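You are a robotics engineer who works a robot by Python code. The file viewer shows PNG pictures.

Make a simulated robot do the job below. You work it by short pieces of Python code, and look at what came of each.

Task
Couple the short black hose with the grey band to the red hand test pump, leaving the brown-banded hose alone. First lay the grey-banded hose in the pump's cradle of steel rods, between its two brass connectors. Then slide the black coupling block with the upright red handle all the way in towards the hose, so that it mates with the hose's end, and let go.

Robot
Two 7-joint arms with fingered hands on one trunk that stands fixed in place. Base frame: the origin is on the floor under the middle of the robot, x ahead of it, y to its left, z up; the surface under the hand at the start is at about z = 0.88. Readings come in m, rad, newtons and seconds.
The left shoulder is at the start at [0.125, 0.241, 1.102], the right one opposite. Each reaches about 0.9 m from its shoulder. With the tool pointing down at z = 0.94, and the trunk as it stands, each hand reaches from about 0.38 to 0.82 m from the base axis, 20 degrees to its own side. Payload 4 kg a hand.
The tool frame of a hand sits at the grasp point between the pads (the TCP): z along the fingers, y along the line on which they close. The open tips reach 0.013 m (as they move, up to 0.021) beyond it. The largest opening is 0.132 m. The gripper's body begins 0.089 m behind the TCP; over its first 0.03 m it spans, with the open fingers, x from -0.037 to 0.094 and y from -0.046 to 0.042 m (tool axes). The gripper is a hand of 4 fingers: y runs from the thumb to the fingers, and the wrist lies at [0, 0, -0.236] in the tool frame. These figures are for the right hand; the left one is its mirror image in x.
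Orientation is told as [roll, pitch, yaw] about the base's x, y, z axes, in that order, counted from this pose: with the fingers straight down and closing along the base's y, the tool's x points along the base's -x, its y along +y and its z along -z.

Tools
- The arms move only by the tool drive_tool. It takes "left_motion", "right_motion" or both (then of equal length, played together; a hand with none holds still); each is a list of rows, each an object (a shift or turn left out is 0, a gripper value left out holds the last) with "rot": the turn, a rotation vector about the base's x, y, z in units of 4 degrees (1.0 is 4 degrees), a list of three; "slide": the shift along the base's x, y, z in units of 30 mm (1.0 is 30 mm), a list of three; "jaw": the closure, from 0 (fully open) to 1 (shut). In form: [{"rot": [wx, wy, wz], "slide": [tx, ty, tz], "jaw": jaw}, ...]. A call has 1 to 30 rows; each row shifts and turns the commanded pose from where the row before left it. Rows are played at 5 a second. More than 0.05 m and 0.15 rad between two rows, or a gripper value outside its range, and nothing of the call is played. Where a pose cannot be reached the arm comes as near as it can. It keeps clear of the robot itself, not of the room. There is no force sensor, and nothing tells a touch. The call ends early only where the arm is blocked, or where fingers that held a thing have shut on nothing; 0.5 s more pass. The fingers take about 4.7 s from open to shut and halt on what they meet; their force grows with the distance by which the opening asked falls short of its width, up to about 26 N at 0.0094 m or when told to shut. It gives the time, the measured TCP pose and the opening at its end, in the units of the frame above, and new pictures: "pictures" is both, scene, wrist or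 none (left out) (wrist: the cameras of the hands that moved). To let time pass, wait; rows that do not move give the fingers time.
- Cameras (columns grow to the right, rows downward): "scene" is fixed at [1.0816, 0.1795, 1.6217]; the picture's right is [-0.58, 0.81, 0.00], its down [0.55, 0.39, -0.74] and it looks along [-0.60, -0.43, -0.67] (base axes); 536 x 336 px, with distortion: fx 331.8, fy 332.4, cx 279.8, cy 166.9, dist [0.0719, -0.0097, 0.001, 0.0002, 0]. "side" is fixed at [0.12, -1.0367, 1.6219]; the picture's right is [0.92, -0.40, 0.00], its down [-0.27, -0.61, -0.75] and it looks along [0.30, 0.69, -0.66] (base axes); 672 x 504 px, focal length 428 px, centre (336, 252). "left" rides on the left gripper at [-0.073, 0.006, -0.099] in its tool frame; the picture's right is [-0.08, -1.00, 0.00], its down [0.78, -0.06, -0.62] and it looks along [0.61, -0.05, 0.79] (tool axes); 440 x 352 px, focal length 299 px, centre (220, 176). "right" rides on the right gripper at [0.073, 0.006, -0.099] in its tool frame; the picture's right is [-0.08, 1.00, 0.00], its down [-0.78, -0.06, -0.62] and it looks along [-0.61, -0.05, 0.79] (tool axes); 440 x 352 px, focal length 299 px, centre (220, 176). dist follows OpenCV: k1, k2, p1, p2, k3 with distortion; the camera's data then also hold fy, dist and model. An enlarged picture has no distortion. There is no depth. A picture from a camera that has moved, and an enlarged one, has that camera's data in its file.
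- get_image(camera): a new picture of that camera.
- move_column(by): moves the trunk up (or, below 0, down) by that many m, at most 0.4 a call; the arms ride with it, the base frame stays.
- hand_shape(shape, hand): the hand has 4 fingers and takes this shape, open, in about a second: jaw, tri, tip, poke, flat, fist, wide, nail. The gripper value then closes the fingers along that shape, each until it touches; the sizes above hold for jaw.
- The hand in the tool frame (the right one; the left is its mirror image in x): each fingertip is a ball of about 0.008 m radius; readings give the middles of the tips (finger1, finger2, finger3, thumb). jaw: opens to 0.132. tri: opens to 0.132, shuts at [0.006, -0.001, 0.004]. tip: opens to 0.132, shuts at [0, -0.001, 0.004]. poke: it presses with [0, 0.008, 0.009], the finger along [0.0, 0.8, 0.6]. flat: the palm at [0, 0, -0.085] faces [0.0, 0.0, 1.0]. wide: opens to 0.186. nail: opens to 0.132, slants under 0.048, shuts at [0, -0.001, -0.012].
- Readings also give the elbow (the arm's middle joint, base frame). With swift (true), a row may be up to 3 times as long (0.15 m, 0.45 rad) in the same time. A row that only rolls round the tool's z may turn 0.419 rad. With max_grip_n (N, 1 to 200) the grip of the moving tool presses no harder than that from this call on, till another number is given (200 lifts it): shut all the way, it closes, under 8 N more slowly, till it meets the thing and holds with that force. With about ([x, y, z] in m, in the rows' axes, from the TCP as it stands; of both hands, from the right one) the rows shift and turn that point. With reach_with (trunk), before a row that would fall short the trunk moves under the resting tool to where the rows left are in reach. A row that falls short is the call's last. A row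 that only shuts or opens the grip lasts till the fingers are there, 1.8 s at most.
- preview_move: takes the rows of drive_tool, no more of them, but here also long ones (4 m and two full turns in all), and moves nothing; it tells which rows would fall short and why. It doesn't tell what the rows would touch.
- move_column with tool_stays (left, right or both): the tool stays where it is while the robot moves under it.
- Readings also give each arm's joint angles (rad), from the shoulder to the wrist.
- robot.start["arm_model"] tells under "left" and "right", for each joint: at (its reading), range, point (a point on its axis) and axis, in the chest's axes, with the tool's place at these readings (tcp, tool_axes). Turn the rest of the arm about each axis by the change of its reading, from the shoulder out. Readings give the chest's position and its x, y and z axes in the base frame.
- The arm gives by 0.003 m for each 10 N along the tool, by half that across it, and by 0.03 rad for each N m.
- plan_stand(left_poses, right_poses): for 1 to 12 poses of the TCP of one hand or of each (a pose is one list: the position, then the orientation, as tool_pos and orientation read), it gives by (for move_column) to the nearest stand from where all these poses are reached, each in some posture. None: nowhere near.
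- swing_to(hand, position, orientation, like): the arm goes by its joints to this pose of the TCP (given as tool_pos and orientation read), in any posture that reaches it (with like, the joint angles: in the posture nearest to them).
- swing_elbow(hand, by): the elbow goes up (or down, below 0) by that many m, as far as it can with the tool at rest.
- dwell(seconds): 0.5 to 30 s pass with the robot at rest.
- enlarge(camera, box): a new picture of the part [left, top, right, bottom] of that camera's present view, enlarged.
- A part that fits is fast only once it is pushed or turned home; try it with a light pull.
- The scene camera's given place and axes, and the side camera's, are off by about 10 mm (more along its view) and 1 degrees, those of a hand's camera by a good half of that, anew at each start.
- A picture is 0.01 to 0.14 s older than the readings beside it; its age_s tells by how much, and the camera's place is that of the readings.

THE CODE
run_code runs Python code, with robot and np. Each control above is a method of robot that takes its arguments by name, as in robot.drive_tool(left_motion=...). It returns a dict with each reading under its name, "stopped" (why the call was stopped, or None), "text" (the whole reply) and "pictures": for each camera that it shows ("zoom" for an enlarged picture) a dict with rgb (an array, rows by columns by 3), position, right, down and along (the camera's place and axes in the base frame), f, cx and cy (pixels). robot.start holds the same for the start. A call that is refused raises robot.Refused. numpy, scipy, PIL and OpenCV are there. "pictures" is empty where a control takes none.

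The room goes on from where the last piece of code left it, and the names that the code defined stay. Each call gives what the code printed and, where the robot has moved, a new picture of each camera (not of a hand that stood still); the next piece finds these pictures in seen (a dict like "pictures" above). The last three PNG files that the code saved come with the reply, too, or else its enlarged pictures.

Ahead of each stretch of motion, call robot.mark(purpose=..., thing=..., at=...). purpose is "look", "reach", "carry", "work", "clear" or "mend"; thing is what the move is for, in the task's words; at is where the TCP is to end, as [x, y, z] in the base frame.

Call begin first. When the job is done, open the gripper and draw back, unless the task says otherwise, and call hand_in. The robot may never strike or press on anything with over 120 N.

Request:
begin()

```text
The code runs in /workdir/runs/start0.
clock: 0.0
left_tool_pos: [0.4599, 0.0004, 1.2096]
left_orientation: [-0.001, 0.0, 0.001]
left_opening: 0.132
left_shape: jaw
left_fingertips: [[-0.0227, 0.0745, 0.0059], [0.0, 0.0739, 0.0046], [0.023, 0.0737, 0.0052], [0.0003, -0.0754, 0.005]]
left_joint angles: [2.96, 0.157, 1.148, 1.438, -0.497, -1.627, 2.632]
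left_elbow: [0.2944, 0.2683, 1.401]
right_tool_pos: [0.4702, -0.4306, 1.2137]
right_orientation: [0.002, -0.001, -0.001]
right_opening: 0.1321
right_shape: jaw
right_fingertips: [[0.0227, 0.0741, 0.0059], [0.0005, 0.0737, 0.0051], [-0.0228, 0.0744, 0.0044], [0.0, -0.0754, 0.0041]]
right_joint angles: [2.96, -0.281, -1.131, 1.503, 0.55, -1.658, -2.59]
right_elbow: [0.2932, -0.1723, 1.3951]
trunk travel left (down, up): [-0.119, 0.232]
chest position: [0.1063, -0.0009, 1.1086]
chest axes: [[0.9564, 0.0, -0.2919], [0.0, 1.0, 0.0], [0.2919, 0.0, 0.9564]]
at 0 s; pictures: scene, right, left, side
```

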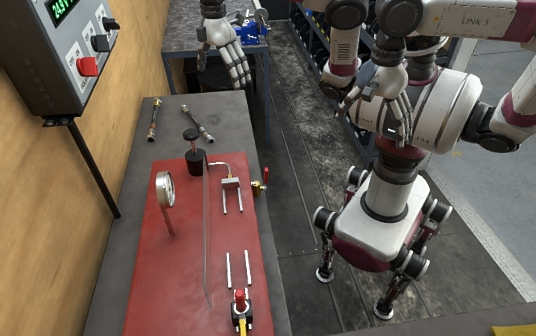

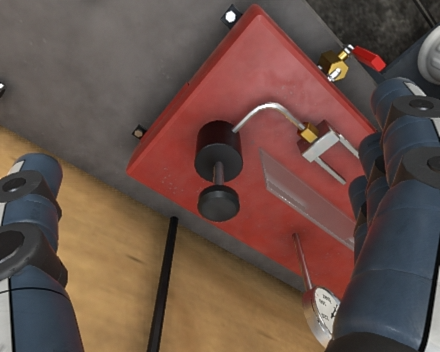

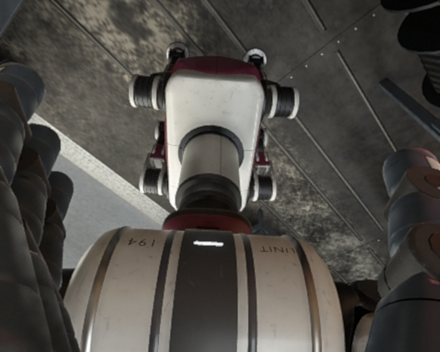

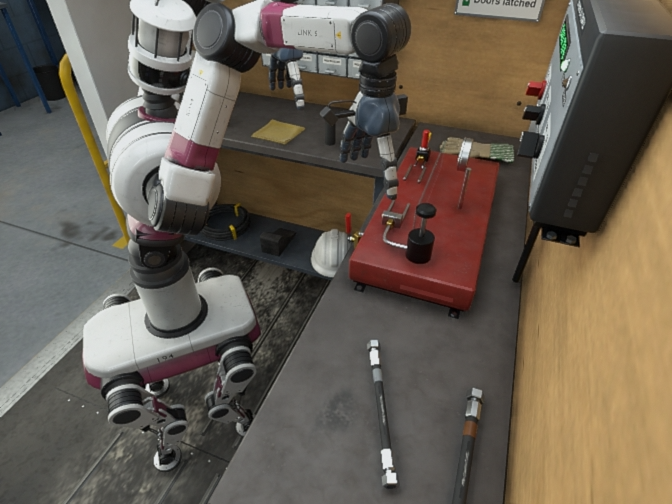

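```python
print(robot.start.keys())
print(robot.start['arm_model'])
for k,v in robot.start['pictures'].items():
    print(k,{a:(b if a!='rgb' else b.shape) for a,b in v.items()})
from PIL import Image
def save(p,name,scale=1):
    im=Image.fromarray(np.asarray(p['rgb']).astype(np.uint8))
    if scale!=1: im=im.resize((int(im.width*scale),int(im.height*scale)),Image.LANCZOS)
    im.save(name)
def enl(cam,box,name):
    r=robot.enlarge(camera=cam,box=box); p=r['pictures']['zoom']; save(p,name); print(name,{a:(b if a!='rgb' else b.shape) for a,b in p.items()}); return p
Z={}
Z['s1']=enl('scene',[140,120,300,336],'s1.png')
Z['d1']=enl('side',[330,110,530,330],'d1.png')
Z['d2']=enl('side',[330,320,520,504],'d2.png')
```

```text
dict_keys(['stopped', 'text', 'clock', 'left_tool_pos', 'left_orientation', 'left_opening', 'left_shape', 'left_fingertips', 'left_joint angles', 'left_elbow', 'right_tool_pos', 'right_orientation', 'right_opening', 'right_shape', 'right_fingertips', 'right_joint angles', 'right_elbow', 'trunk travel left (down, up)', 'chest position', 'chest axes', 'pictures', 'arm_model'])
{'left': {'at': [2.96008, 0.15795, 1.1479, 1.43745, -0.49777, -1.62647, 2.63213], 'range': [[-1.15192, 2.96706], [-0.40143, 2.56563], [-2.56563, 2.56563], [0.03491, 2.51327], [-2.86234, 2.86234], [-2.00713, 2.00713], [-3.00197, 3.00197]], 'point': [[0.02, 0.1702, 0.0], [0.02, 0.2412, 0.0], [0.0384, 0.2574, 0.1], [0.0943, 0.2678, 0.3354], [0.1435, 0.1878, 0.3842], [0.2403, 0.0, 0.4263], [0.2564, 0.0, 0.3737]], 'axis': [[0.0, -1.0, 0.0], [-0.9836, 0.0, 0.1806], [-0.1783, -0.1572, -0.9713], [0.8853, 0.4053, -0.2282], [-0.4494, 0.8717, -0.1955], [-0.835, -0.4877, -0.2549], [-0.292, 0.0, 0.9564]], 'slides': [False, False, False, False, False, False, False], 'tcp': [0.3093, 0.0, 0.2003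], 'tool_axes': [[-0.9564, 0.0, -0.292], [0.0, 1.0, 0.0], [0.292, 0.0, -0.9564]]}, 'right': {'at': [2.96008, -0.2817, -1.13167, 1.50203, 0.55065, -1.65719, -2.58955], 'range': [[-1.15192, 2.96706], [-0.40143, 2.56563], [-2.56563, 2.56563], [0.03491, 2.51327], [-2.86234, 2.86234], [-2.00713, 2.00713], [-3.00197, 3.00197]], 'point': [[0.02, -0.1702, 0.0], [0.02, -0.2412, 0.0], [0.0379, -0.2126, 0.0973], [0.0937, -0.1722, 0.3294], [0.1461, -0.248, 0.3816], [0.2483, -0.4307, 0.4322], [0.2643, -0.4307, 0.3796]], 'axis': [[0.0, -1.0, 0.0], [0.9836, 0.0, -0.1806], [0.1735, 0.278, 0.9448], [0.8689, 0.4085, -0.2797], [0.4745, -0.8483, 0.2351], [-0.8143, -0.5244, -0.2487], [0.292, 0.0, -0.9564]], 'slides': [False, False, False, False, False, False, False], 'tcp': [0.3173, -0.4307, 0.2062], 'tool_axes': [[-0.9564, -0.0001, -0.292], [-0.0001, 1.0, 0.0], [0.292, 0.0, -0.9564]]}}
scene {'position': array([1.0816, 0.1795, 1.6217]), 'right': array([-0.5798,  0.8147,  0.    ]), 'down': array([ 0.5486,  0.3904, -0.7393]), 'along': array([-0.6023, -0.4287, -0.6734]), 'f': 331.8, 'cx': 279.8, 'cy': 166.9, 'fy': 332.4, 'dist': array([ 0.0719, -0.0097,  0.001 ,  0.0002,  0.    ]), 'model': 'radial', 'age_s': 0.025, 'rgb': (336, 536, 3)}
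right {'position': array([ 0.3964, -0.4251,  1.3105]), 'right': array([ 7.76e-02,  9.97e-01, -1.00e-04]), 'down': array([ 0.7845, -0.061 ,  0.6171]), 'along': array([ 0.6153, -0.048 , -0.7869]), 'f': 299.1, 'cx': 220.0, 'cy': 176.0, 'age_s': 0.023, 'rgb': (352, 440, 3)}
left {'position': array([0.5333, 0.0058, 1.308 ]), 'right': array([ 0.078 , -0.997 , -0.0011]), 'down': array([-0.7852, -0.0622,  0.6161]), 'along': array([-0.6143, -0.0472, -0.7877]), 'f': 299.1, 'cx': 220.0, 'cy': 176.0, 'age_s': 0.047, 'rgb': (352, 440, 3)}
side {'position': array([ 0.12  , -1.0367,  1.6219]), 'right': array([ 0.916 , -0.4012,  0.    ]), 'down': array([-0.2651, -0.6052, -0.7507]), 'along': array([ 0.3012,  0.6876, -0.6607]), 'f': 428.5, 'cx': 336.0, 'cy': 252.0, 'age_s': 0.038, 'rgb': (504, 672, 3)}
s1.png {'position': array([1.0816, 0.1795, 1.6217]), 'right': array([-0.5798,  0.8147,  0.    ]), 'down': array([ 0.5486,  0.3904, -0.7393]), 'along': array([-0.6023, -0.4287, -0.6734]), 'f': 518.4, 'cx': 359.9, 'cy': 73.0, 'age_s': 0.025, 'rgb': (332, 536, 3)}
d1.png {'position': array([ 0.12  , -1.0367,  1.6219]), 'right': array([ 0.916 , -0.4012,  0.    ]), 'down': array([-0.2651, -0.6052, -0.7507]), 'along': array([ 0.3012,  0.6876, -0.6607]), 'f': 981.7, 'cx': 120.7, 'cy': 325.3, 'age_s': 0.038, 'rgb': (504, 672, 3)}
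d2.png {'position': array([ 0.12  , -1.0367,  1.6219]), 'right': array([ 0.916 , -0.4012,  0.    ]), 'down': array([-0.2651, -0.6052, -0.7507]), 'along': array([ 0.3012,  0.6876, -0.6607]), 'f': 1173.7, 'cx': 92.2, 'cy': -186.3, 'age_s': 0.038, 'rgb': (504, 672, 3)}
at 0 s; pictures: s1.png, d1.png, d2.png
```

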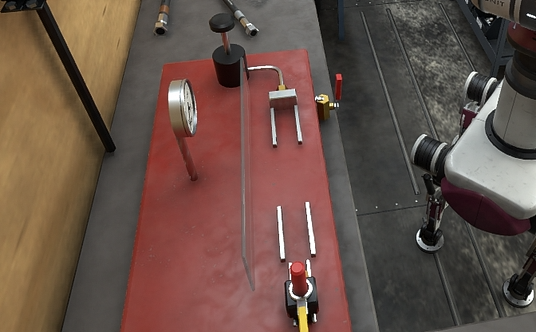

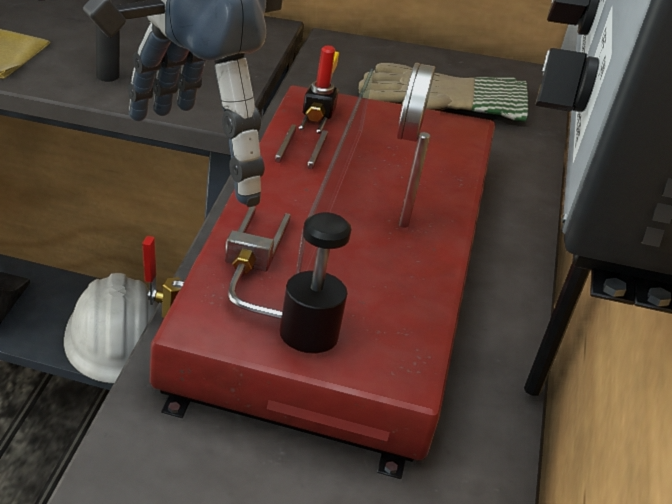

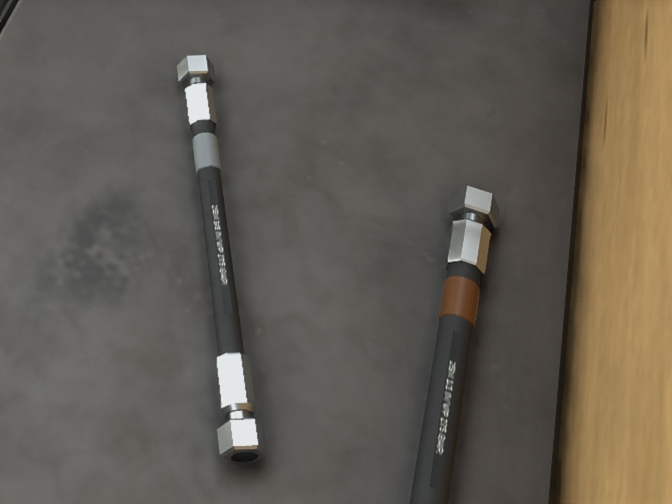

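```python
Z['s2']=enl('scene',[195,150,285,225],'s2.png')
Z['s3']=enl('scene',[195,245,285,336],'s3.png')
Z['s4']=enl('scene',[135,88,225,150],'s4.png')
for k in ['s2','s3','s4']: save(Z[k],k+'.png',2)
```

```text
s2.png {'position': array([1.0816, 0.1795, 1.6217]), 'right': array([-0.5798,  0.8147,  0.    ]), 'down': array([ 0.5486,  0.3904, -0.7393]), 'along': array([-0.6023, -0.4287, -0.6734]), 'f': 1473.7, 'cx': 443.9, 'cy': 74.8, 'age_s': 0.025, 'rgb': (332, 536, 3)}
s3.png {'position': array([1.0816, 0.1795, 1.6217]), 'right': array([-0.5798,  0.8147,  0.    ]), 'down': array([ 0.5486,  0.3904, -0.7393]), 'along': array([-0.6023, -0.4287, -0.6734]), 'f': 1244.7, 'cx': 415.9, 'cy': -290.0, 'age_s': 0.025, 'rgb': (332, 536, 3)}
s4.png {'position': array([1.0816, 0.1795, 1.6217]), 'right': array([-0.5798,  0.8147,  0.    ]), 'down': array([ 0.5486,  0.3904, -0.7393]), 'along': array([-0.6023, -0.4287, -0.6734]), 'f': 1784.8, 'cx': 799.0, 'cy': 421.5, 'age_s': 0.025, 'rgb': (332, 536, 3)}
at 0 s; pictures: s2.png, s3.png, s4.png
```

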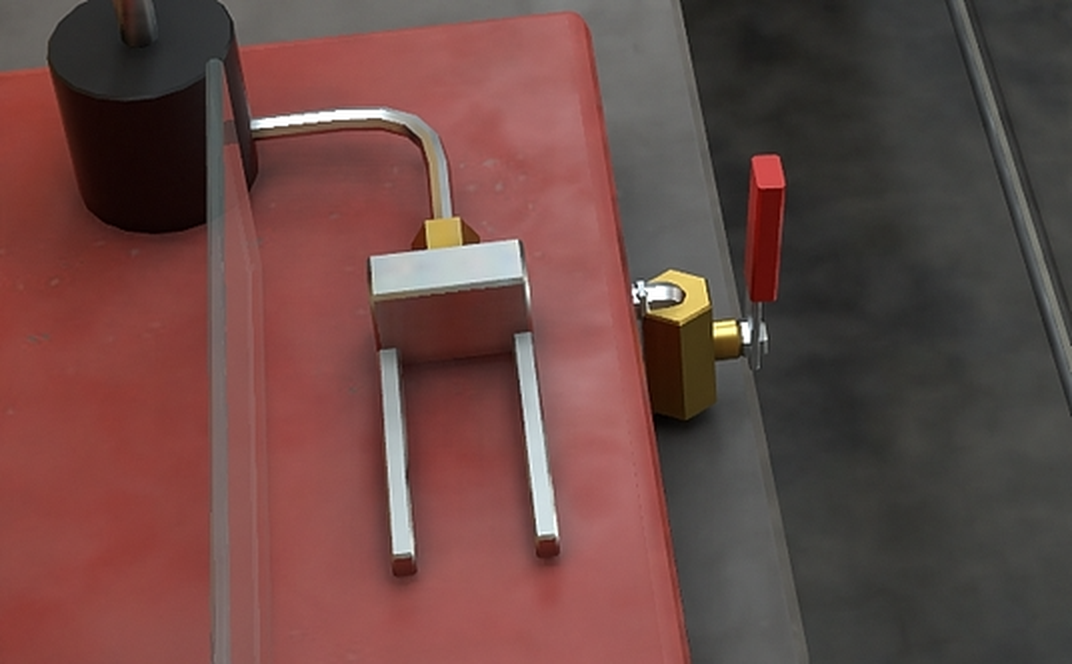

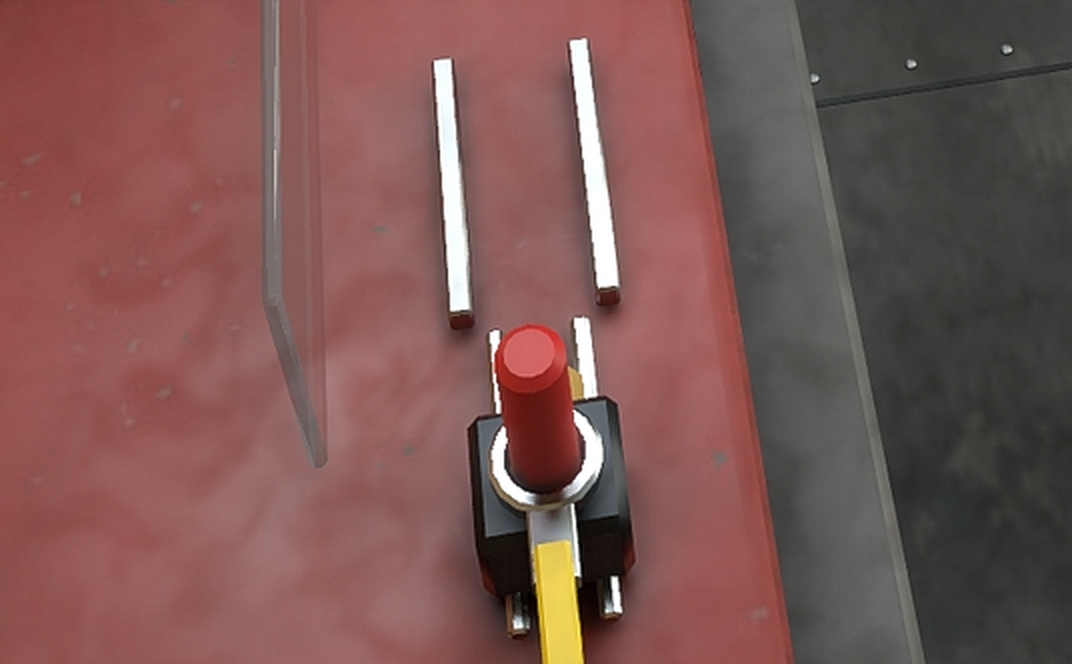

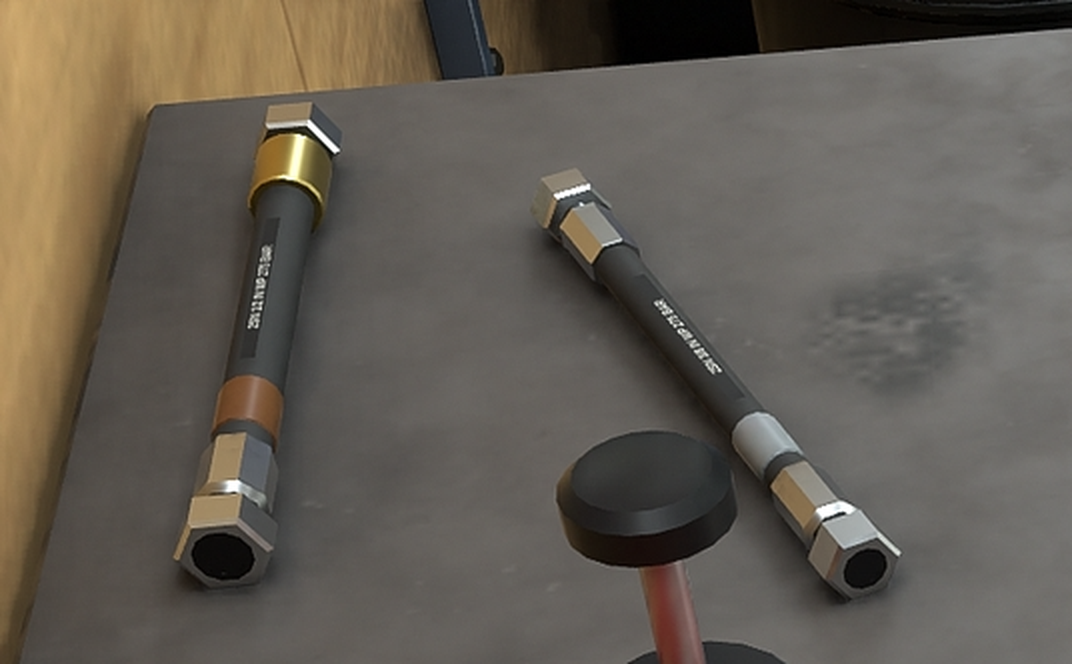

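```python
Z['d3']=enl('side',[375,120,465,195],'d3.png')
Z['d4']=enl('side',[350,185,440,260],'d4.png')
Z['r1']=enl('right',[270,100,370,200],'r1.png')
for k in ['d3','d4','r1']: save(Z[k],k+'.png',2)
```

```text
d3.png {'position': array([ 0.12  , -1.0367,  1.6219]), 'right': array([ 0.916 , -0.4012,  0.    ]), 'down': array([-0.2651, -0.6052, -0.7507]), 'along': array([ 0.3012,  0.6876, -0.6607]), 'f': 2879.6, 'cx': -228.5, 'cy': 887.0, 'age_s': 0.038, 'rgb': (504, 672, 3)}
d4.png {'position': array([ 0.12  , -1.0367,  1.6219]), 'right': array([ 0.916 , -0.4012,  0.    ]), 'down': array([-0.2651, -0.6052, -0.7507]), 'along': array([ 0.3012,  0.6876, -0.6607]), 'f': 2879.6, 'cx': -60.5, 'cy': 450.2, 'age_s': 0.038, 'rgb': (504, 672, 3)}
r1.png {'position': array([ 0.3964, -0.4251,  1.3105]), 'right': array([ 7.76e-02,  9.97e-01, -1.00e-04]), 'down': array([ 0.7845, -0.061 ,  0.6171]), 'along': array([ 0.6153, -0.048 , -0.7869]), 'f': 1052.9, 'cx': -132.0, 'cy': 267.5, 'age_s': 0.023, 'rgb': (352, 440, 3)}
at 0 s; pictures: d3.png, d4.png, r1.png
```

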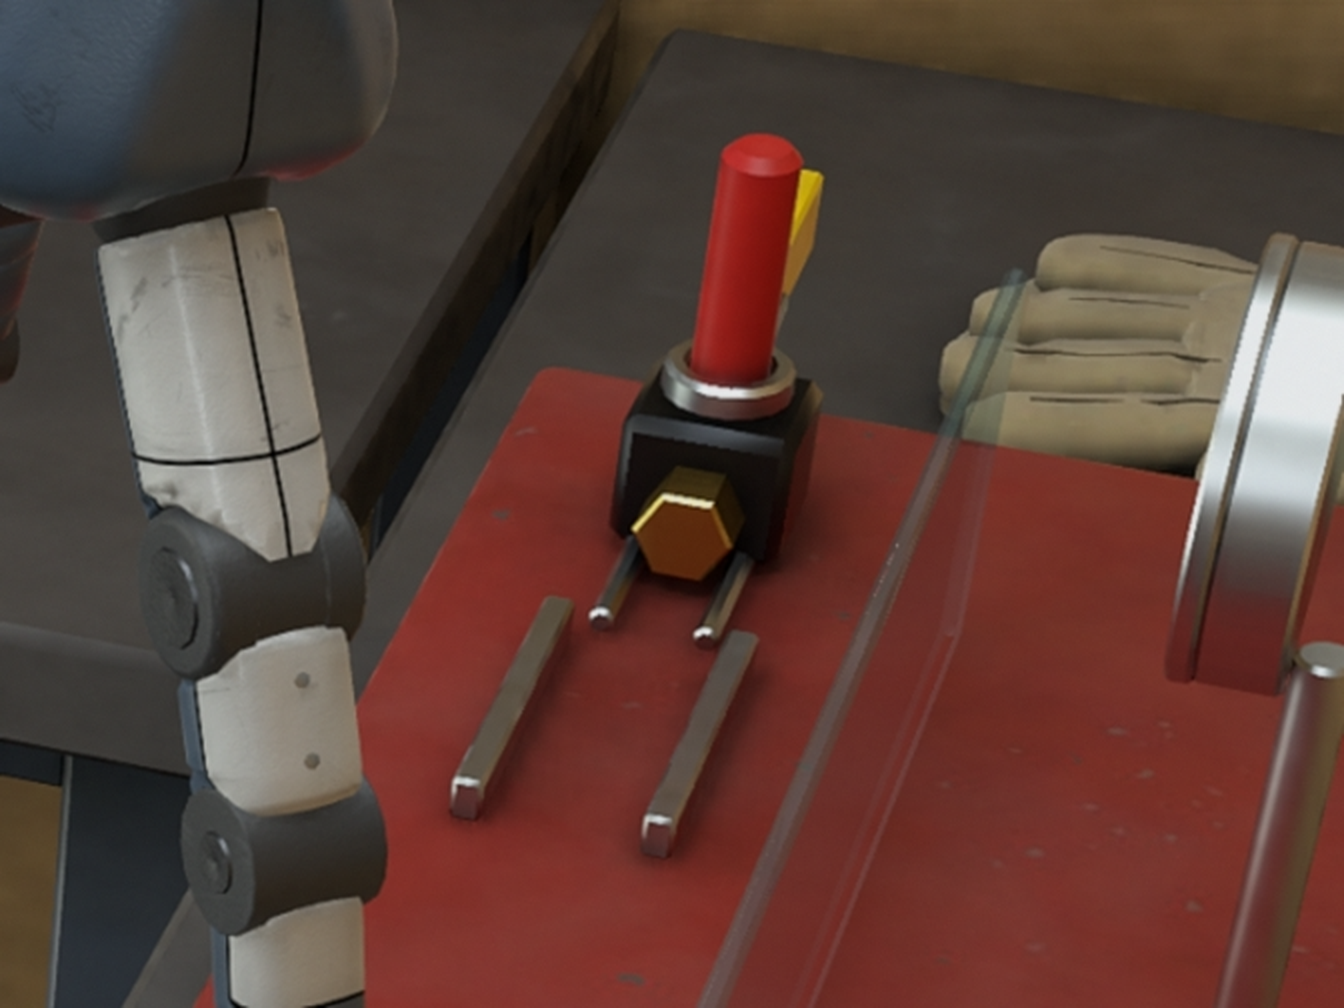

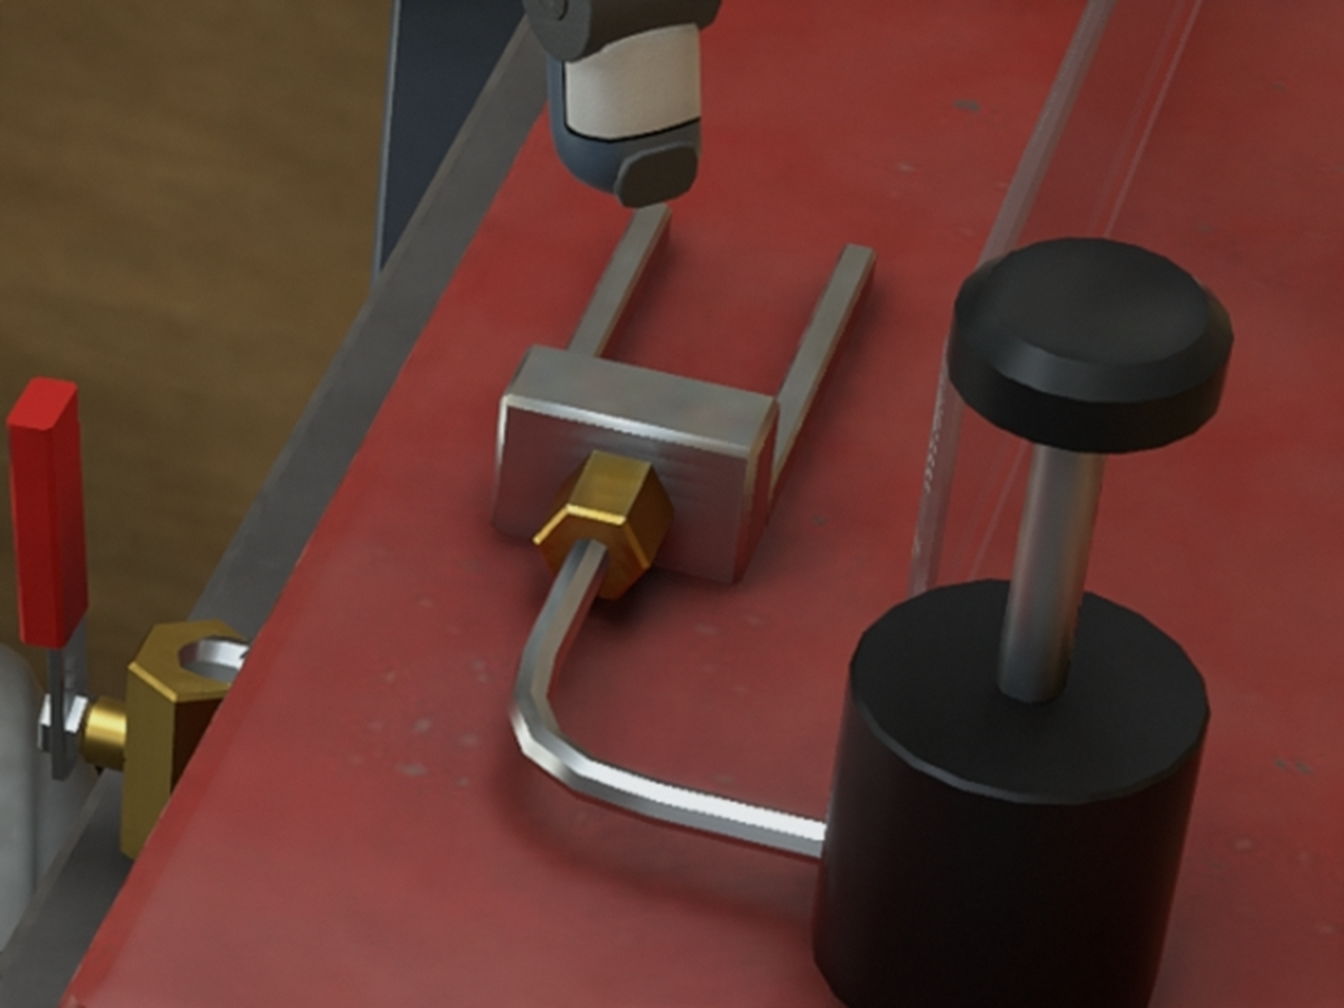

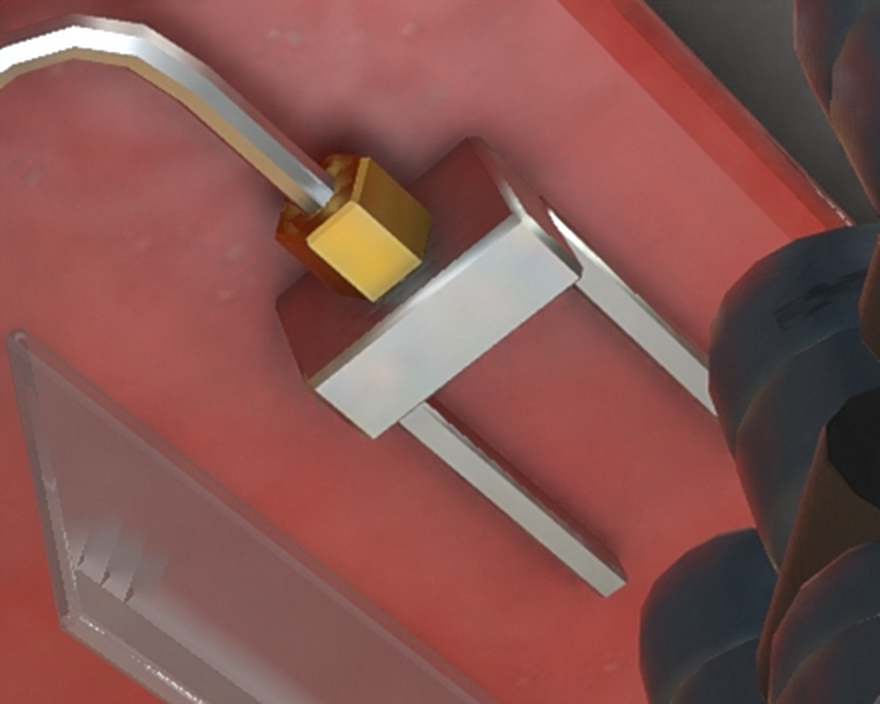

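```python
np.set_printoptions(precision=4,suppress=True,linewidth=160)
def ray(p,u,v,s=1):
    u=u/s;v=v/s
    d=p['along']+p['right']*(u-p['cx'])/p['f']+p['down']*(v-p['cy'])/p.get('fy',p['f'])
    return np.array(p['position'],float),d/np.linalg.norm(d)
def tri(rays):
    A=np.zeros((3,3));b=np.zeros(3)
    for o,d in rays:
        M=np.eye(3)-np.outer(d,d);A+=M;b+=M@o
    x=np.linalg.solve(A,b)
    return x,[np.linalg.norm(np.cross(x-o,d)) for o,d in rays]
def onz(r,z):
    o,d=r;return o+d*(z-o[2])/d[2]
def proj(p,x,s=1):
    d=np.array(x)-p['position'];z=d@p['along']
    return np.array([p['cx']+p['f']*(d@p['right'])/z,p['cy']+p.get('fy',p['f'])*(d@p['down'])/z])*s
obs={
'stop_pg':[('s2',371,257,2),('d4',745,447,2),('r1',313,385,2)],
'stop_pr':[('s2',519,240,2),('d4',505,396,2),('r1',520,215,2)],
'stop_hr':[('s2',524,279,2),('d4',531,347,2),('r1',580,275,2)],
'stop_hg':[('s2',373,297,2),('d4',776,400,2),('r1',374,437,2)],
'A':[('s2',403,556,2),('d4',860,248,2),('r1',617,588,2)],
'B':[('s2',547,537,2),('d4',655,207,2)],
'Cm':[('s3',443,60,2),('d3',659,818,2)],
'Cb':[('s3',461,312,2),('d3',742,634,2)],
'Dm':[('s3',579,40,2),('d3',467,780,2)],
'Db':[('s3',607,288,2),('d3',558,599,2)],
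'handle':[('s3',530,351,2),('d3',762,148,2)],
'guard_b':[('s3',272,300,2),('d3',1015,272,2)],
'guard_p':[('s2',215,62,2),('r1',16,337,2)],
'guard_bb':[('s3',319,464,2),('d3',950,635,2)],
'knob':[('s4',648,472,2),('d4',1092,298,2)],
'nut1':[('s4',846,527,2),('d2',198,64,1)],
'nut2':[('s4',566,180,2),('d2',245,433,1)],
'valve':[('s2',767,170,2),('d4',44,403,2)],
'rail_r':[('s3',582,320,2),('d3',601,612,2)],
}
for k,o in obs.items():
    x,e=tri([ray(Z[c],u,v,s) for c,u,v,s in o]);print(k,x,np.array(e))
```

```text
stop_pg [ 0.6257 -0.3283  0.9776] [0.0141 0.0192 0.0059]
stop_pr [ 0.5923 -0.2956  0.9769] [0.0144 0.0187 0.0046]
stop_hr [ 0.605  -0.2829  0.9769] [0.0141 0.0188 0.005 ]
stop_hg [ 0.6389 -0.3159  0.9771] [0.0135 0.0184 0.0055]
A [ 0.6987 -0.2522  0.9554] [0.0133 0.0188 0.0059]
B [ 0.6663 -0.2208  0.9536] [0.0161 0.0161]
Cm [ 0.7826 -0.163   0.9549] [0.0158 0.0158]
Cb [ 0.8419 -0.1028  0.9544] [0.0157 0.0157]
Dm [ 0.7519 -0.1338  0.9546] [0.0159 0.0159]
Db [ 0.8114 -0.0738  0.9541] [0.0159 0.0159]
handle [ 0.8695 -0.0449  1.0407] [0.0151 0.0151]
guard_b [ 0.8955 -0.1078  1.0358] [0.0153 0.0153]
guard_p [ 0.6115 -0.4029  0.9992] [0.0153 0.0153]
guard_bb [ 0.8957 -0.1083  0.9456] [0.0155 0.0155]
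knob [ 0.6146 -0.4296  1.0839] [0.0151 0.0151]
nut1 [ 0.4269 -0.5795  0.886 ] [0.0175 0.0175]
nut2 [ 0.3294 -0.8254  0.8828] [0.0164 0.0164]
valve [ 0.5134 -0.2549  0.9702] [0.0165 0.0165]
rail_r [ 0.8219 -0.0754  0.9495] [0.0154 0.0154]
at 0 s; pictures: none, as the robot has not moved
```

```python
from scipy.spatial.transform import Rotation as Rot
from PIL import ImageDraw
R0=np.diag([-1.,1,-1])
def Rof(o): return Rot.from_euler('xyz',o).as_matrix()@R0
def oof(R): return Rot.from_matrix(R@R0.T).as_euler('xyz')
def tips(r,h):
    return np.array(r[h+'_tool_pos'])+np.array(r[h+'_fingertips'])@Rof(r[h+'_orientation']).T
S0=robot.start
TR=tips(S0,'right');TL=tips(S0,'left')
def enl(cam,box,name=None):
    r=robot.enlarge(camera=cam,box=box); p=r['pictures']['zoom']; p['cam']=cam; return p
def draw(p,pts,name,s=2,rad=0.008,col='yellow'):
    im=Image.fromarray(np.asarray(p['rgb']).astype(np.uint8)); im=im.resize((im.width*s,im.height*s),Image.LANCZOS)
    d=ImageDraw.Draw(im)
    for x in pts:
        u,v=proj(p,x,s); rr=rad*p['f']*s/((np.array(x)-p['position'])@p['along'])
        if rr>0: d.ellipse([u-rr,v-rr,u+rr,v+rr],outline=col)
    im.save(name)
for k in Z: Z[k]['cam']={'s':'scene','d':'side','r':'right'}[k[0]]
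Z['sR']=enl('scene',[180,30,270,100]);Z['sL']=enl('scene',[325,85,425,155]);Z['dR']=enl('side',[325,120,415,205]);Z['dL']=enl('side',[250,55,330,115])
draw(Z['sR'],TR,'a.png');draw(Z['sL'],TL,'b.png');draw(Z['dR'],TR,'c.png')
```

```text
at 0 s; pictures: a.png, b.png, c.png
```

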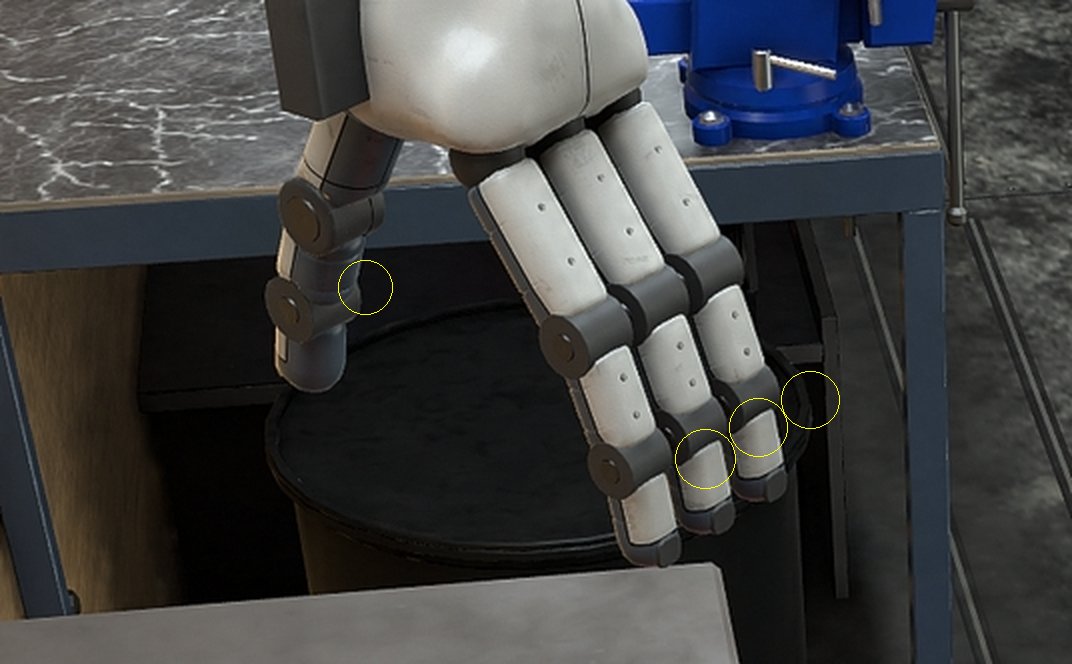

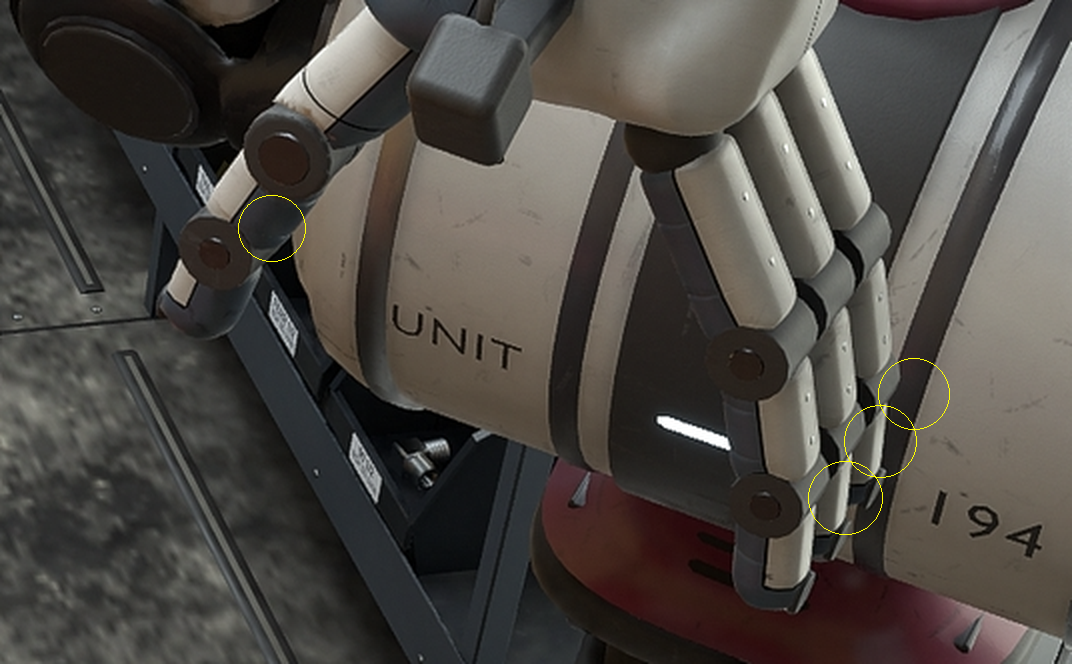

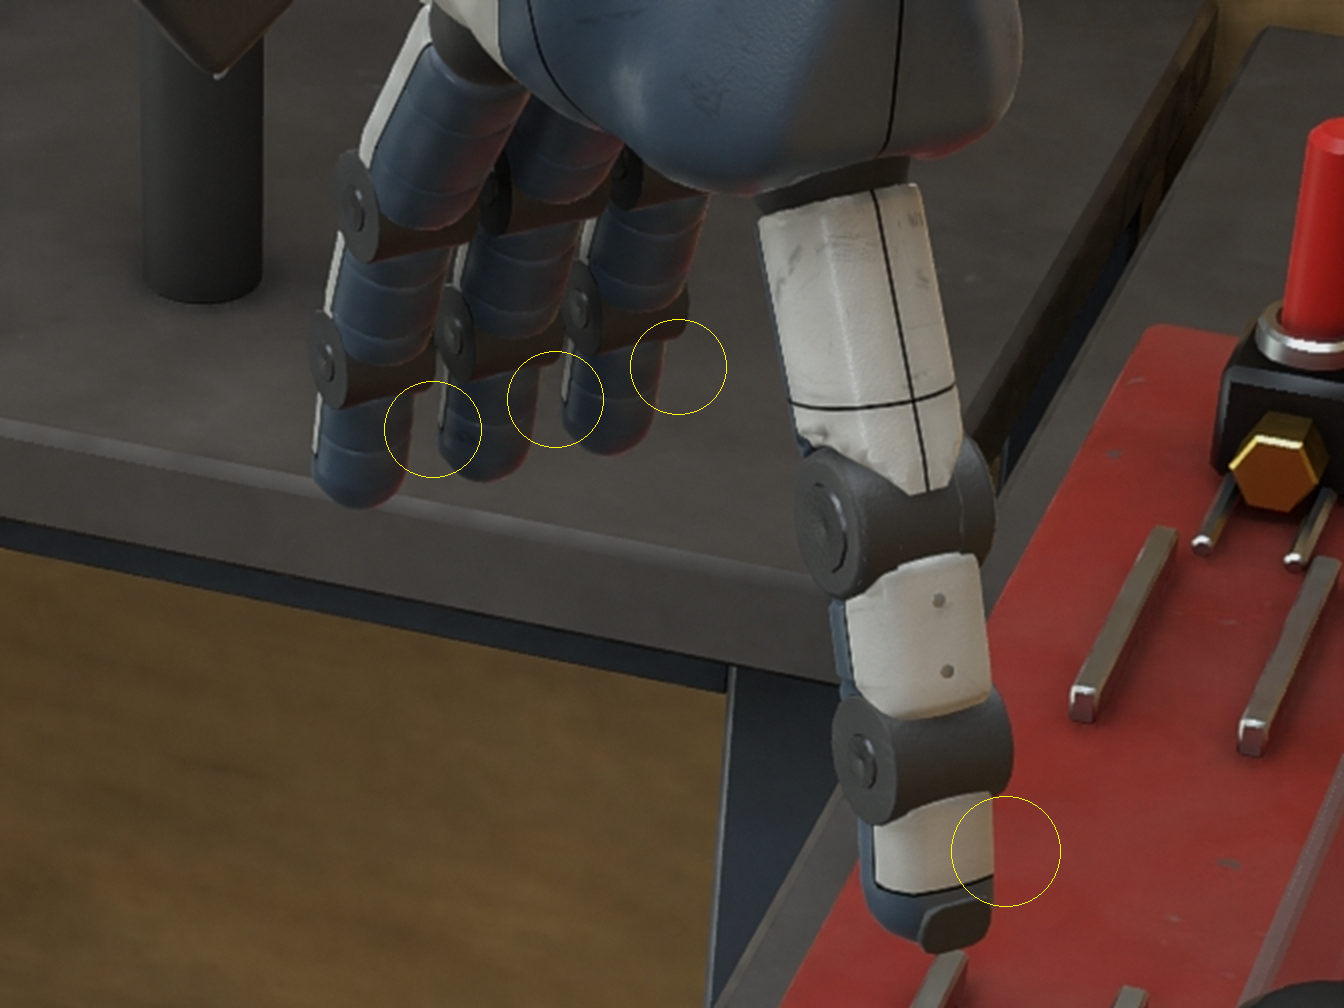

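```python
draw(Z['dL'],TL,'d.png'); draw(S0['pictures']['right'],TR,'e.png',s=3)
```

```text
at 0 s; pictures: d.png, e.png
```

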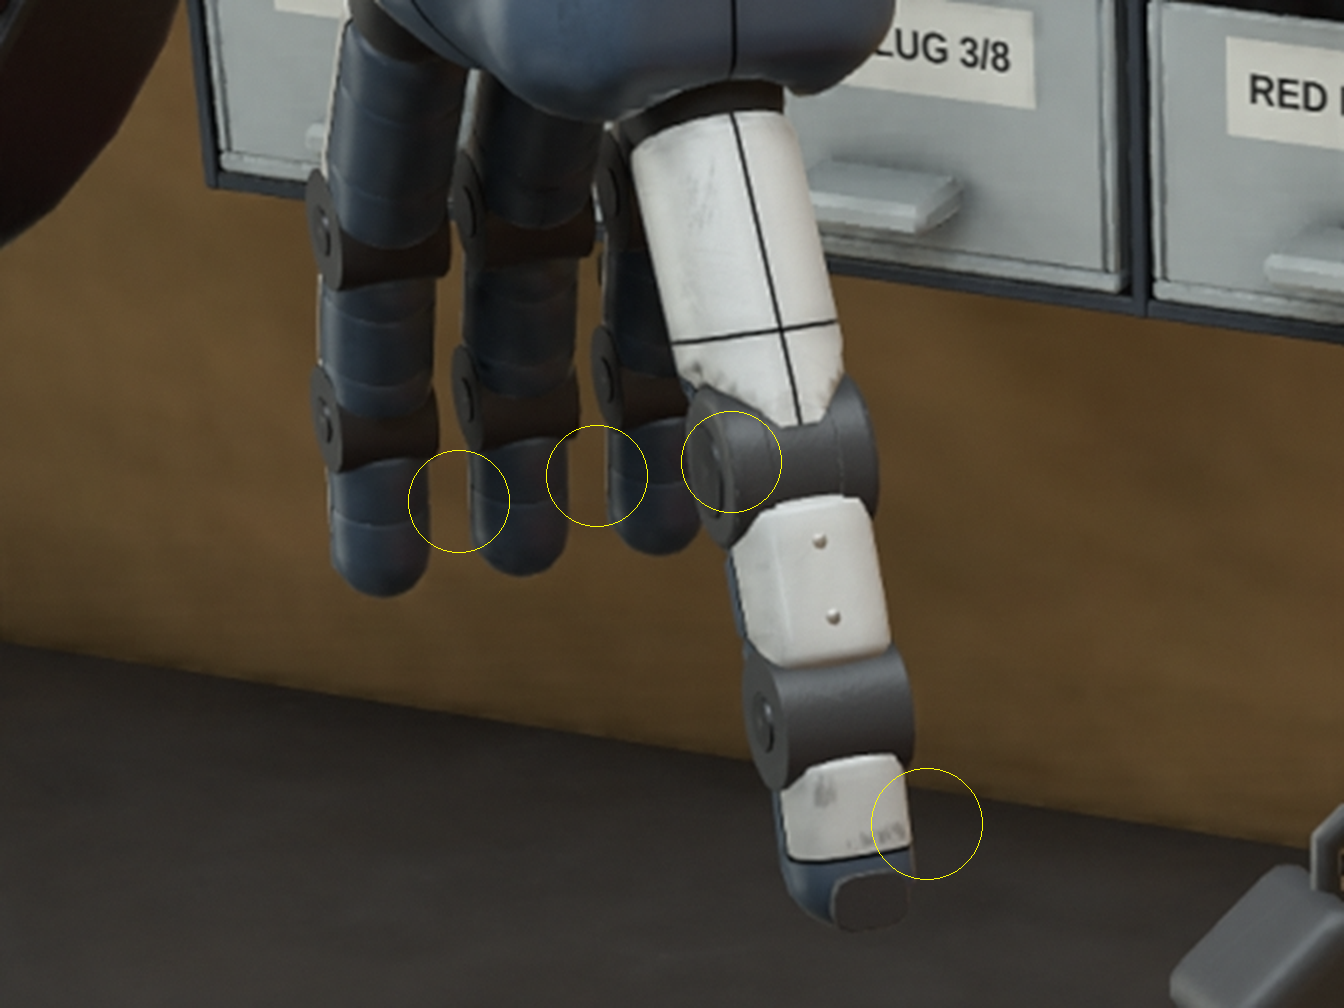

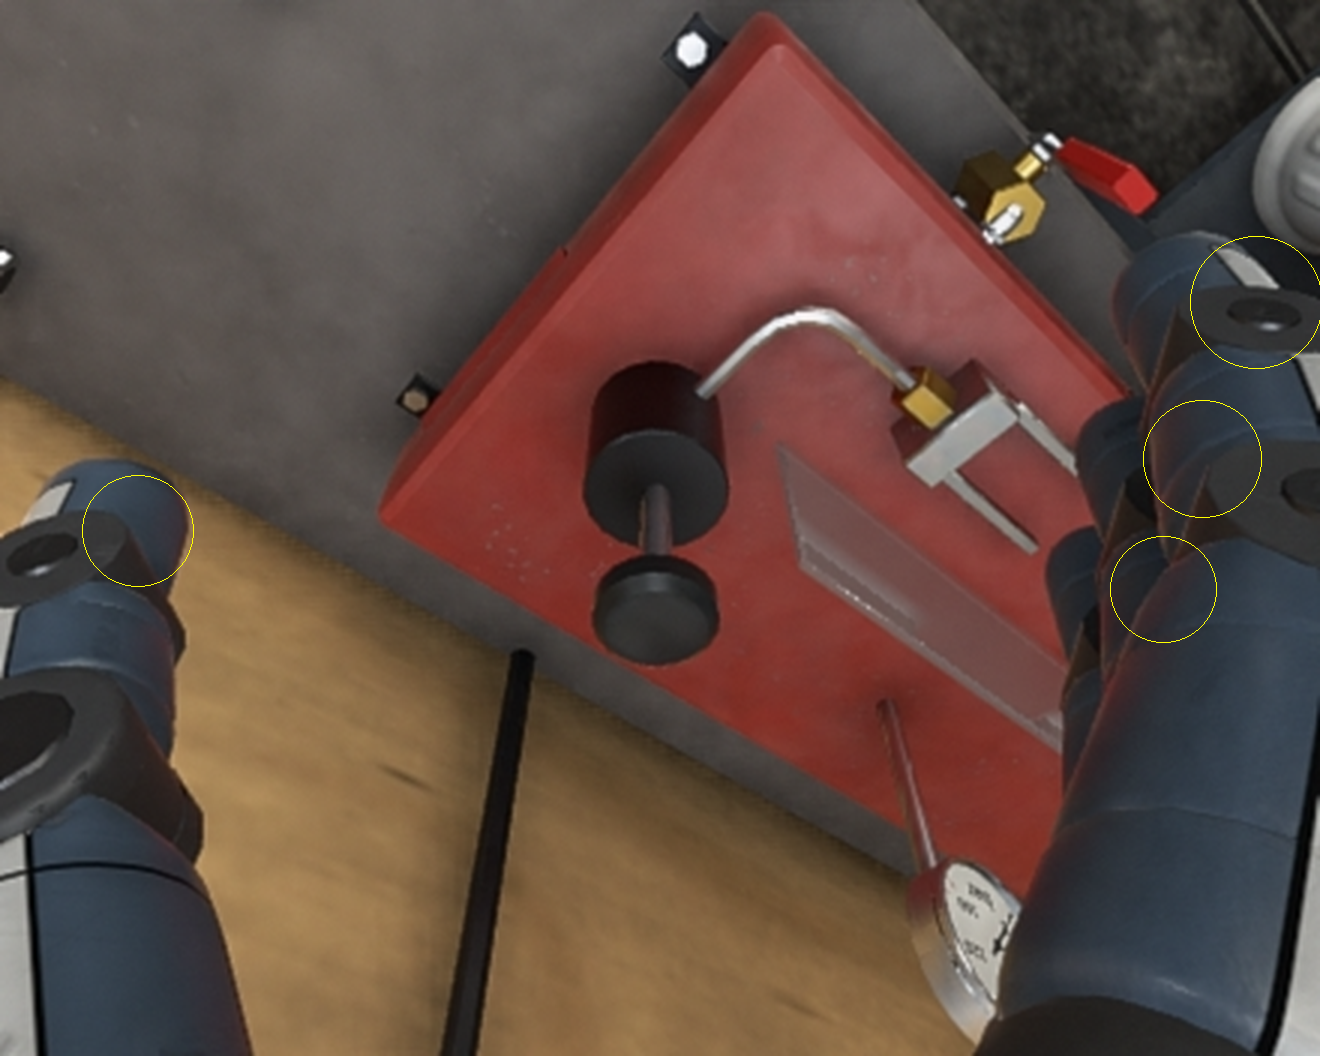

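```python
from scipy.optimize import least_squares
Z['r0']=dict(S0['pictures']['right'],cam='right')
obs['guard_p']=[('s2',215,62,2),('r1',66,625,2)]
obs['knob']=[('s4',648,472,2),('d4',1092,298,2),('r0',656,620,3)]
obs['valve']=[('s2',767,170,2),('d4',44,403,2),('r0',1136,192,3)]
obs['bolt1']=[('d1',174,406,1),('r0',692,49,3)]
obs['bolt2']=[('d1',391,467,1),('r0',416,399,3)]
known=[('sR',311,360,2,TR[3]),('sR',649,535,2,TR[2]),('sR',704,502,2,TR[1]),('sR',758,472,2,TR[0]),
('sL',200,300,2,TL[3]),('sL',772,574,2,TL[0]),
('dR',360,459,2,TR[0]),('dR',484,433,2,TR[1]),('dR',608,408,2,TR[2]),('dR',928,888,2,TR[3]),
('dL',381,546,2,TL[2]),('dL',520,526,2,TL[1]),('dL',656,505,2,TL[0]),('dL',846,868,2,TL[3]),
('r0',120,527,3,TR[3]),('r0',1185,308,3,TR[0]),('r0',1140,460,3,TR[1]),('r0',1102,585,3,TR[2])]
cams=['scene','side','right','left']
CP={c:np.zeros(6) for c in cams}
def corr(p,cp=None):
    q=(cp or CP)[p['cam']]
    M=np.array([p['right'],p['down'],p['along']]).T
    M2=M@Rot.from_rotvec(q[3:]).as_matrix()
    return dict(p,position=p['position']+M@q[:3],right=M2[:,0],down=M2[:,1],along=M2[:,2])
def bundle(extra=None,verbose=True):
    global CP,PT
    keys=list(obs)
    X0=[tri([ray(corr(Z[c]),u,v,s) for c,u,v,s in obs[k]])[0] for k in keys]
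    used=set(c for k in keys for c,*_ in obs[k])|set(k[0] for k in known)
    def res(x):
        cp={c:x[6*i:6*i+6] for i,c in enumerate(cams)}
        P=dict(zip(keys,x[24:].reshape(-1,3)));out=[]
        C={c:corr(Z[c],cp) for c in used}
        for c in cams:
            f=1 if c in('scene','side') else 0.6
            out+=list(cp[c]/(f*np.array([.008,.008,.015,.015,.015,.015])))
        def e(c,u,v,s,X):
            p=C[c];z=(X-p['position'])@p['along']
            return (proj(p,X)-np.array([u,v])/s)*z/p['f']
        for k in keys:
            for c,u,v,s in obs[k]: out+=list(e(c,u,v,s,P[k])/(0.003 if k.startswith(('nut','knob')) else 0.0007))
        for c,u,v,s,X in known: out+=list(e(c,u,v,s,X)/0.001)
        if extra: out+=extra(P)
        return np.array(out)
    r=least_squares(res,np.concatenate([CP[c] for c in cams]+X0))
    CP={c:r.x[6*i:6*i+6] for i,c in enumerate(cams)};PT=dict(zip(keys,r.x[24:].reshape(-1,3)))
    print('cost',r.cost,len(r.fun))
    for c in cams: print(c,CP[c][:3],np.degrees(CP[c][3:]))
    if verbose:
        for k in keys: print(k,PT[k],np.array(tri([ray(corr(Z[c]),u,v,s) for c,u,v,s in obs[k]])[1]))
    return r
def level(P):
    z=np.array([P[k][2] for k in ['A','B','Cm','Cb','Dm','Db']])
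    return list((z-z.mean())/0.0007)+[(P['guard_b'][2]-P['guard_p'][2])/0.001]
r=bundle(level)
```

```text
cost 11.1497384823366 165
scene [ 0.0093 -0.0084 -0.0038] [0.6629 0.3981 0.1702]
side [ 0.0049 -0.001  -0.0063] [ 0.2005  0.47   -0.1553]
right [ 0.0053  0.0006 -0.0052] [ 0.0302  0.2412 -0.1195]
left [-0.  0.  0.] [0. 0. 0.]
stop_pg [ 0.6195 -0.3283  0.992 ] [0.0004 0.0006 0.0004]
stop_pr [ 0.5867 -0.2958  0.9915] [0.0003 0.0003 0.0003]
stop_hr [ 0.5993 -0.2833  0.9913] [0.0001 0.0002 0.0002]
stop_hg [ 0.6326 -0.3161  0.9914] [0.0001 0.0003 0.0002]
A [ 0.6924 -0.253   0.9693] [0.0001 0.0002 0.0002]
B [ 0.6622 -0.2237  0.969 ] [0.0001 0.0001]
Cm [ 0.7783 -0.1669  0.9694] [0. 0.]
Cb [ 0.8381 -0.1069  0.9691] [0. 0.]
Dm [ 0.7484 -0.1371  0.9693] [0. 0.]
Db [ 0.8082 -0.0774  0.9691] [0.0002 0.0002]
handle [ 0.8666 -0.0484  1.0546] [0. 0.]
guard_b [ 0.8914 -0.1123  1.0492] [0.0002 0.0002]
guard_p [ 0.6242 -0.3807  1.0493] [0.0006 0.0006]
guard_bb [ 0.8913 -0.1131  0.96  ] [0.0002 0.0002]
knob [ 0.6055 -0.4358  1.0976] [0.0003 0.0019 0.0019]
nut1 [ 0.4198 -0.5824  0.9047] [0.0001 0.0001]
nut2 [ 0.321  -0.8266  0.9059] [0.0006 0.0006]
valve [ 0.5106 -0.2556  0.9856] [0.0001 0.0003 0.0003]
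rail_r [ 0.8186 -0.0791  0.9644] [0.0003 0.0003]
bolt1 [ 0.4701 -0.4106  0.8874] [0.0001 0.0001]
bolt2 [ 0.6303 -0.5697  0.8857] [0. 0.]
at 0 s; pictures: none, as the robot has not moved
```

```python
Z['h1']=enl('side',[345,330,405,390]);Z['h2']=enl('side',[360,440,420,500]);Z['s5']=enl('scene',[170,95,225,150])
save(Z['h1'],'a.png',2);save(Z['h2'],'b.png',2);save(Z['s5'],'c.png',2)
q2=np.sqrt(.5)
def sn(x): return np.array([(x[0]+x[1])*q2,(x[0]-x[1])*q2,x[2]])
def xy(s,n,z): return np.array([(s+n)*q2,(s-n)*q2,z])
for k in PT: print(k,sn(PT[k]))
def rows_between(p0,R0_,p1,R1,n,jaw=None):
    rv=Rot.from_matrix(R1@R0_.T).as_rotvec()
    return [dict(slide=list((np.array(p1)-p0)/n/0.03),rot=list(np.degrees(rv)/n/4),**({} if jaw is None else {'jaw':jaw})) for i in range(n)]
p0=np.array(S0['right_tool_pos']);Rs=Rof(S0['right_orientation'])
for yaw in (68,-112):
    Rg=Rof([0,0,np.radians(yaw)]);Rc=Rof([0,0,np.radians(yaw-23)])
    rows=rows_between(p0,Rs,[.37,-.704,1.0],Rg,10)+rows_between(np.array([.37,-.704,1.0]),Rg,[.37,-.704,.9],Rg,2)+rows_between(np.array([.37,-.704,.9]),Rg,[.37,-.704,1.13],Rg,3)+rows_between(np.array([.37,-.704,1.13]),Rg,[.72,-.195,1.13],Rc,10)+rows_between(np.array([.72,-.195,1.13]),Rc,[.72,-.195,.98],Rc,3)
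    print(yaw,robot.preview_move(right_motion=rows)['text'])
    print(robot.plan_stand(right_poses=[[.37,-.704,.9,0,0,np.radians(yaw)],[.72,-.195,.98,0,0,np.radians(yaw-23)],[.72,-.195,1.13,0,0,np.radians(yaw-23)]])['text'])
    print(robot.plan_stand(right_poses=[[.8666,-.0484,1.04,0,0,np.radians(yaw-23)]])['text'])
```

```text
stop_pg [0.2059 0.6703 0.992 ]
stop_pr [0.2057 0.624  0.9915]
stop_hr [0.2235 0.6241 0.9913]
stop_hg [0.2238 0.6709 0.9914]
A [0.3107 0.6685 0.9693]
B [0.3101 0.6265 0.969 ]
Cm [0.4324 0.6684 0.9694]
Cb [0.517  0.6682 0.9691]
Dm [0.4323 0.6261 0.9693]
Db [0.5168 0.6262 0.9691]
handle [0.5786 0.647  1.0546]
guard_b [0.5509 0.7097 1.0492]
guard_p [0.1721 0.7106 1.0493]
guard_bb [0.5503 0.7102 0.96  ]
knob [0.12   0.7363 1.0976]
nut1 [-0.115   0.7087  0.9047]
nut2 [-0.3575  0.8115  0.9059]
valve [0.1803 0.5418 0.9856]
rail_r [0.5229 0.6348 0.9644]
bolt1 [0.042  0.6227 0.8874]
bolt2 [0.0429 0.8485 0.8857]
68 right hand would fall short: row 3, 4, 5, 6, 7, 8, 9, 10, 11, 12, 13, 14, 15, 16, 17, 18, 19, 20, 21 (row 3: joint 1, 7 at its end (1 is at the shoulder); short by 0.013 m and 0.052 rad; another posture of the arm reaches the last pose; with reach_with the robot looks for a place from which the rows are in reach)
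right fingertips at the last pose, as now bent (base frame): [[0.651, -0.159, 0.974], [0.667, -0.142, 0.974], [0.683, -0.126, 0.974], [0.773, -0.248, 0.975]]
by: None
by: None
-112 right hand would fall short: row 21 (row 21: the arm would meet the robot's body; short by 0.041 m and 0.017 rad; another posture of the arm reaches the last pose; with reach_with the robot looks for a place from which the rows are in reach)
right fingertips at the last pose, as now bent (base frame): [[0.788, -0.231, 0.974], [0.772, -0.247, 0.974], [0.756, -0.263, 0.974], [0.666, -0.142, 0.975]]
by: None
by: None
at 0 s; pictures: scene, side, a.png, b.png, c.png
```

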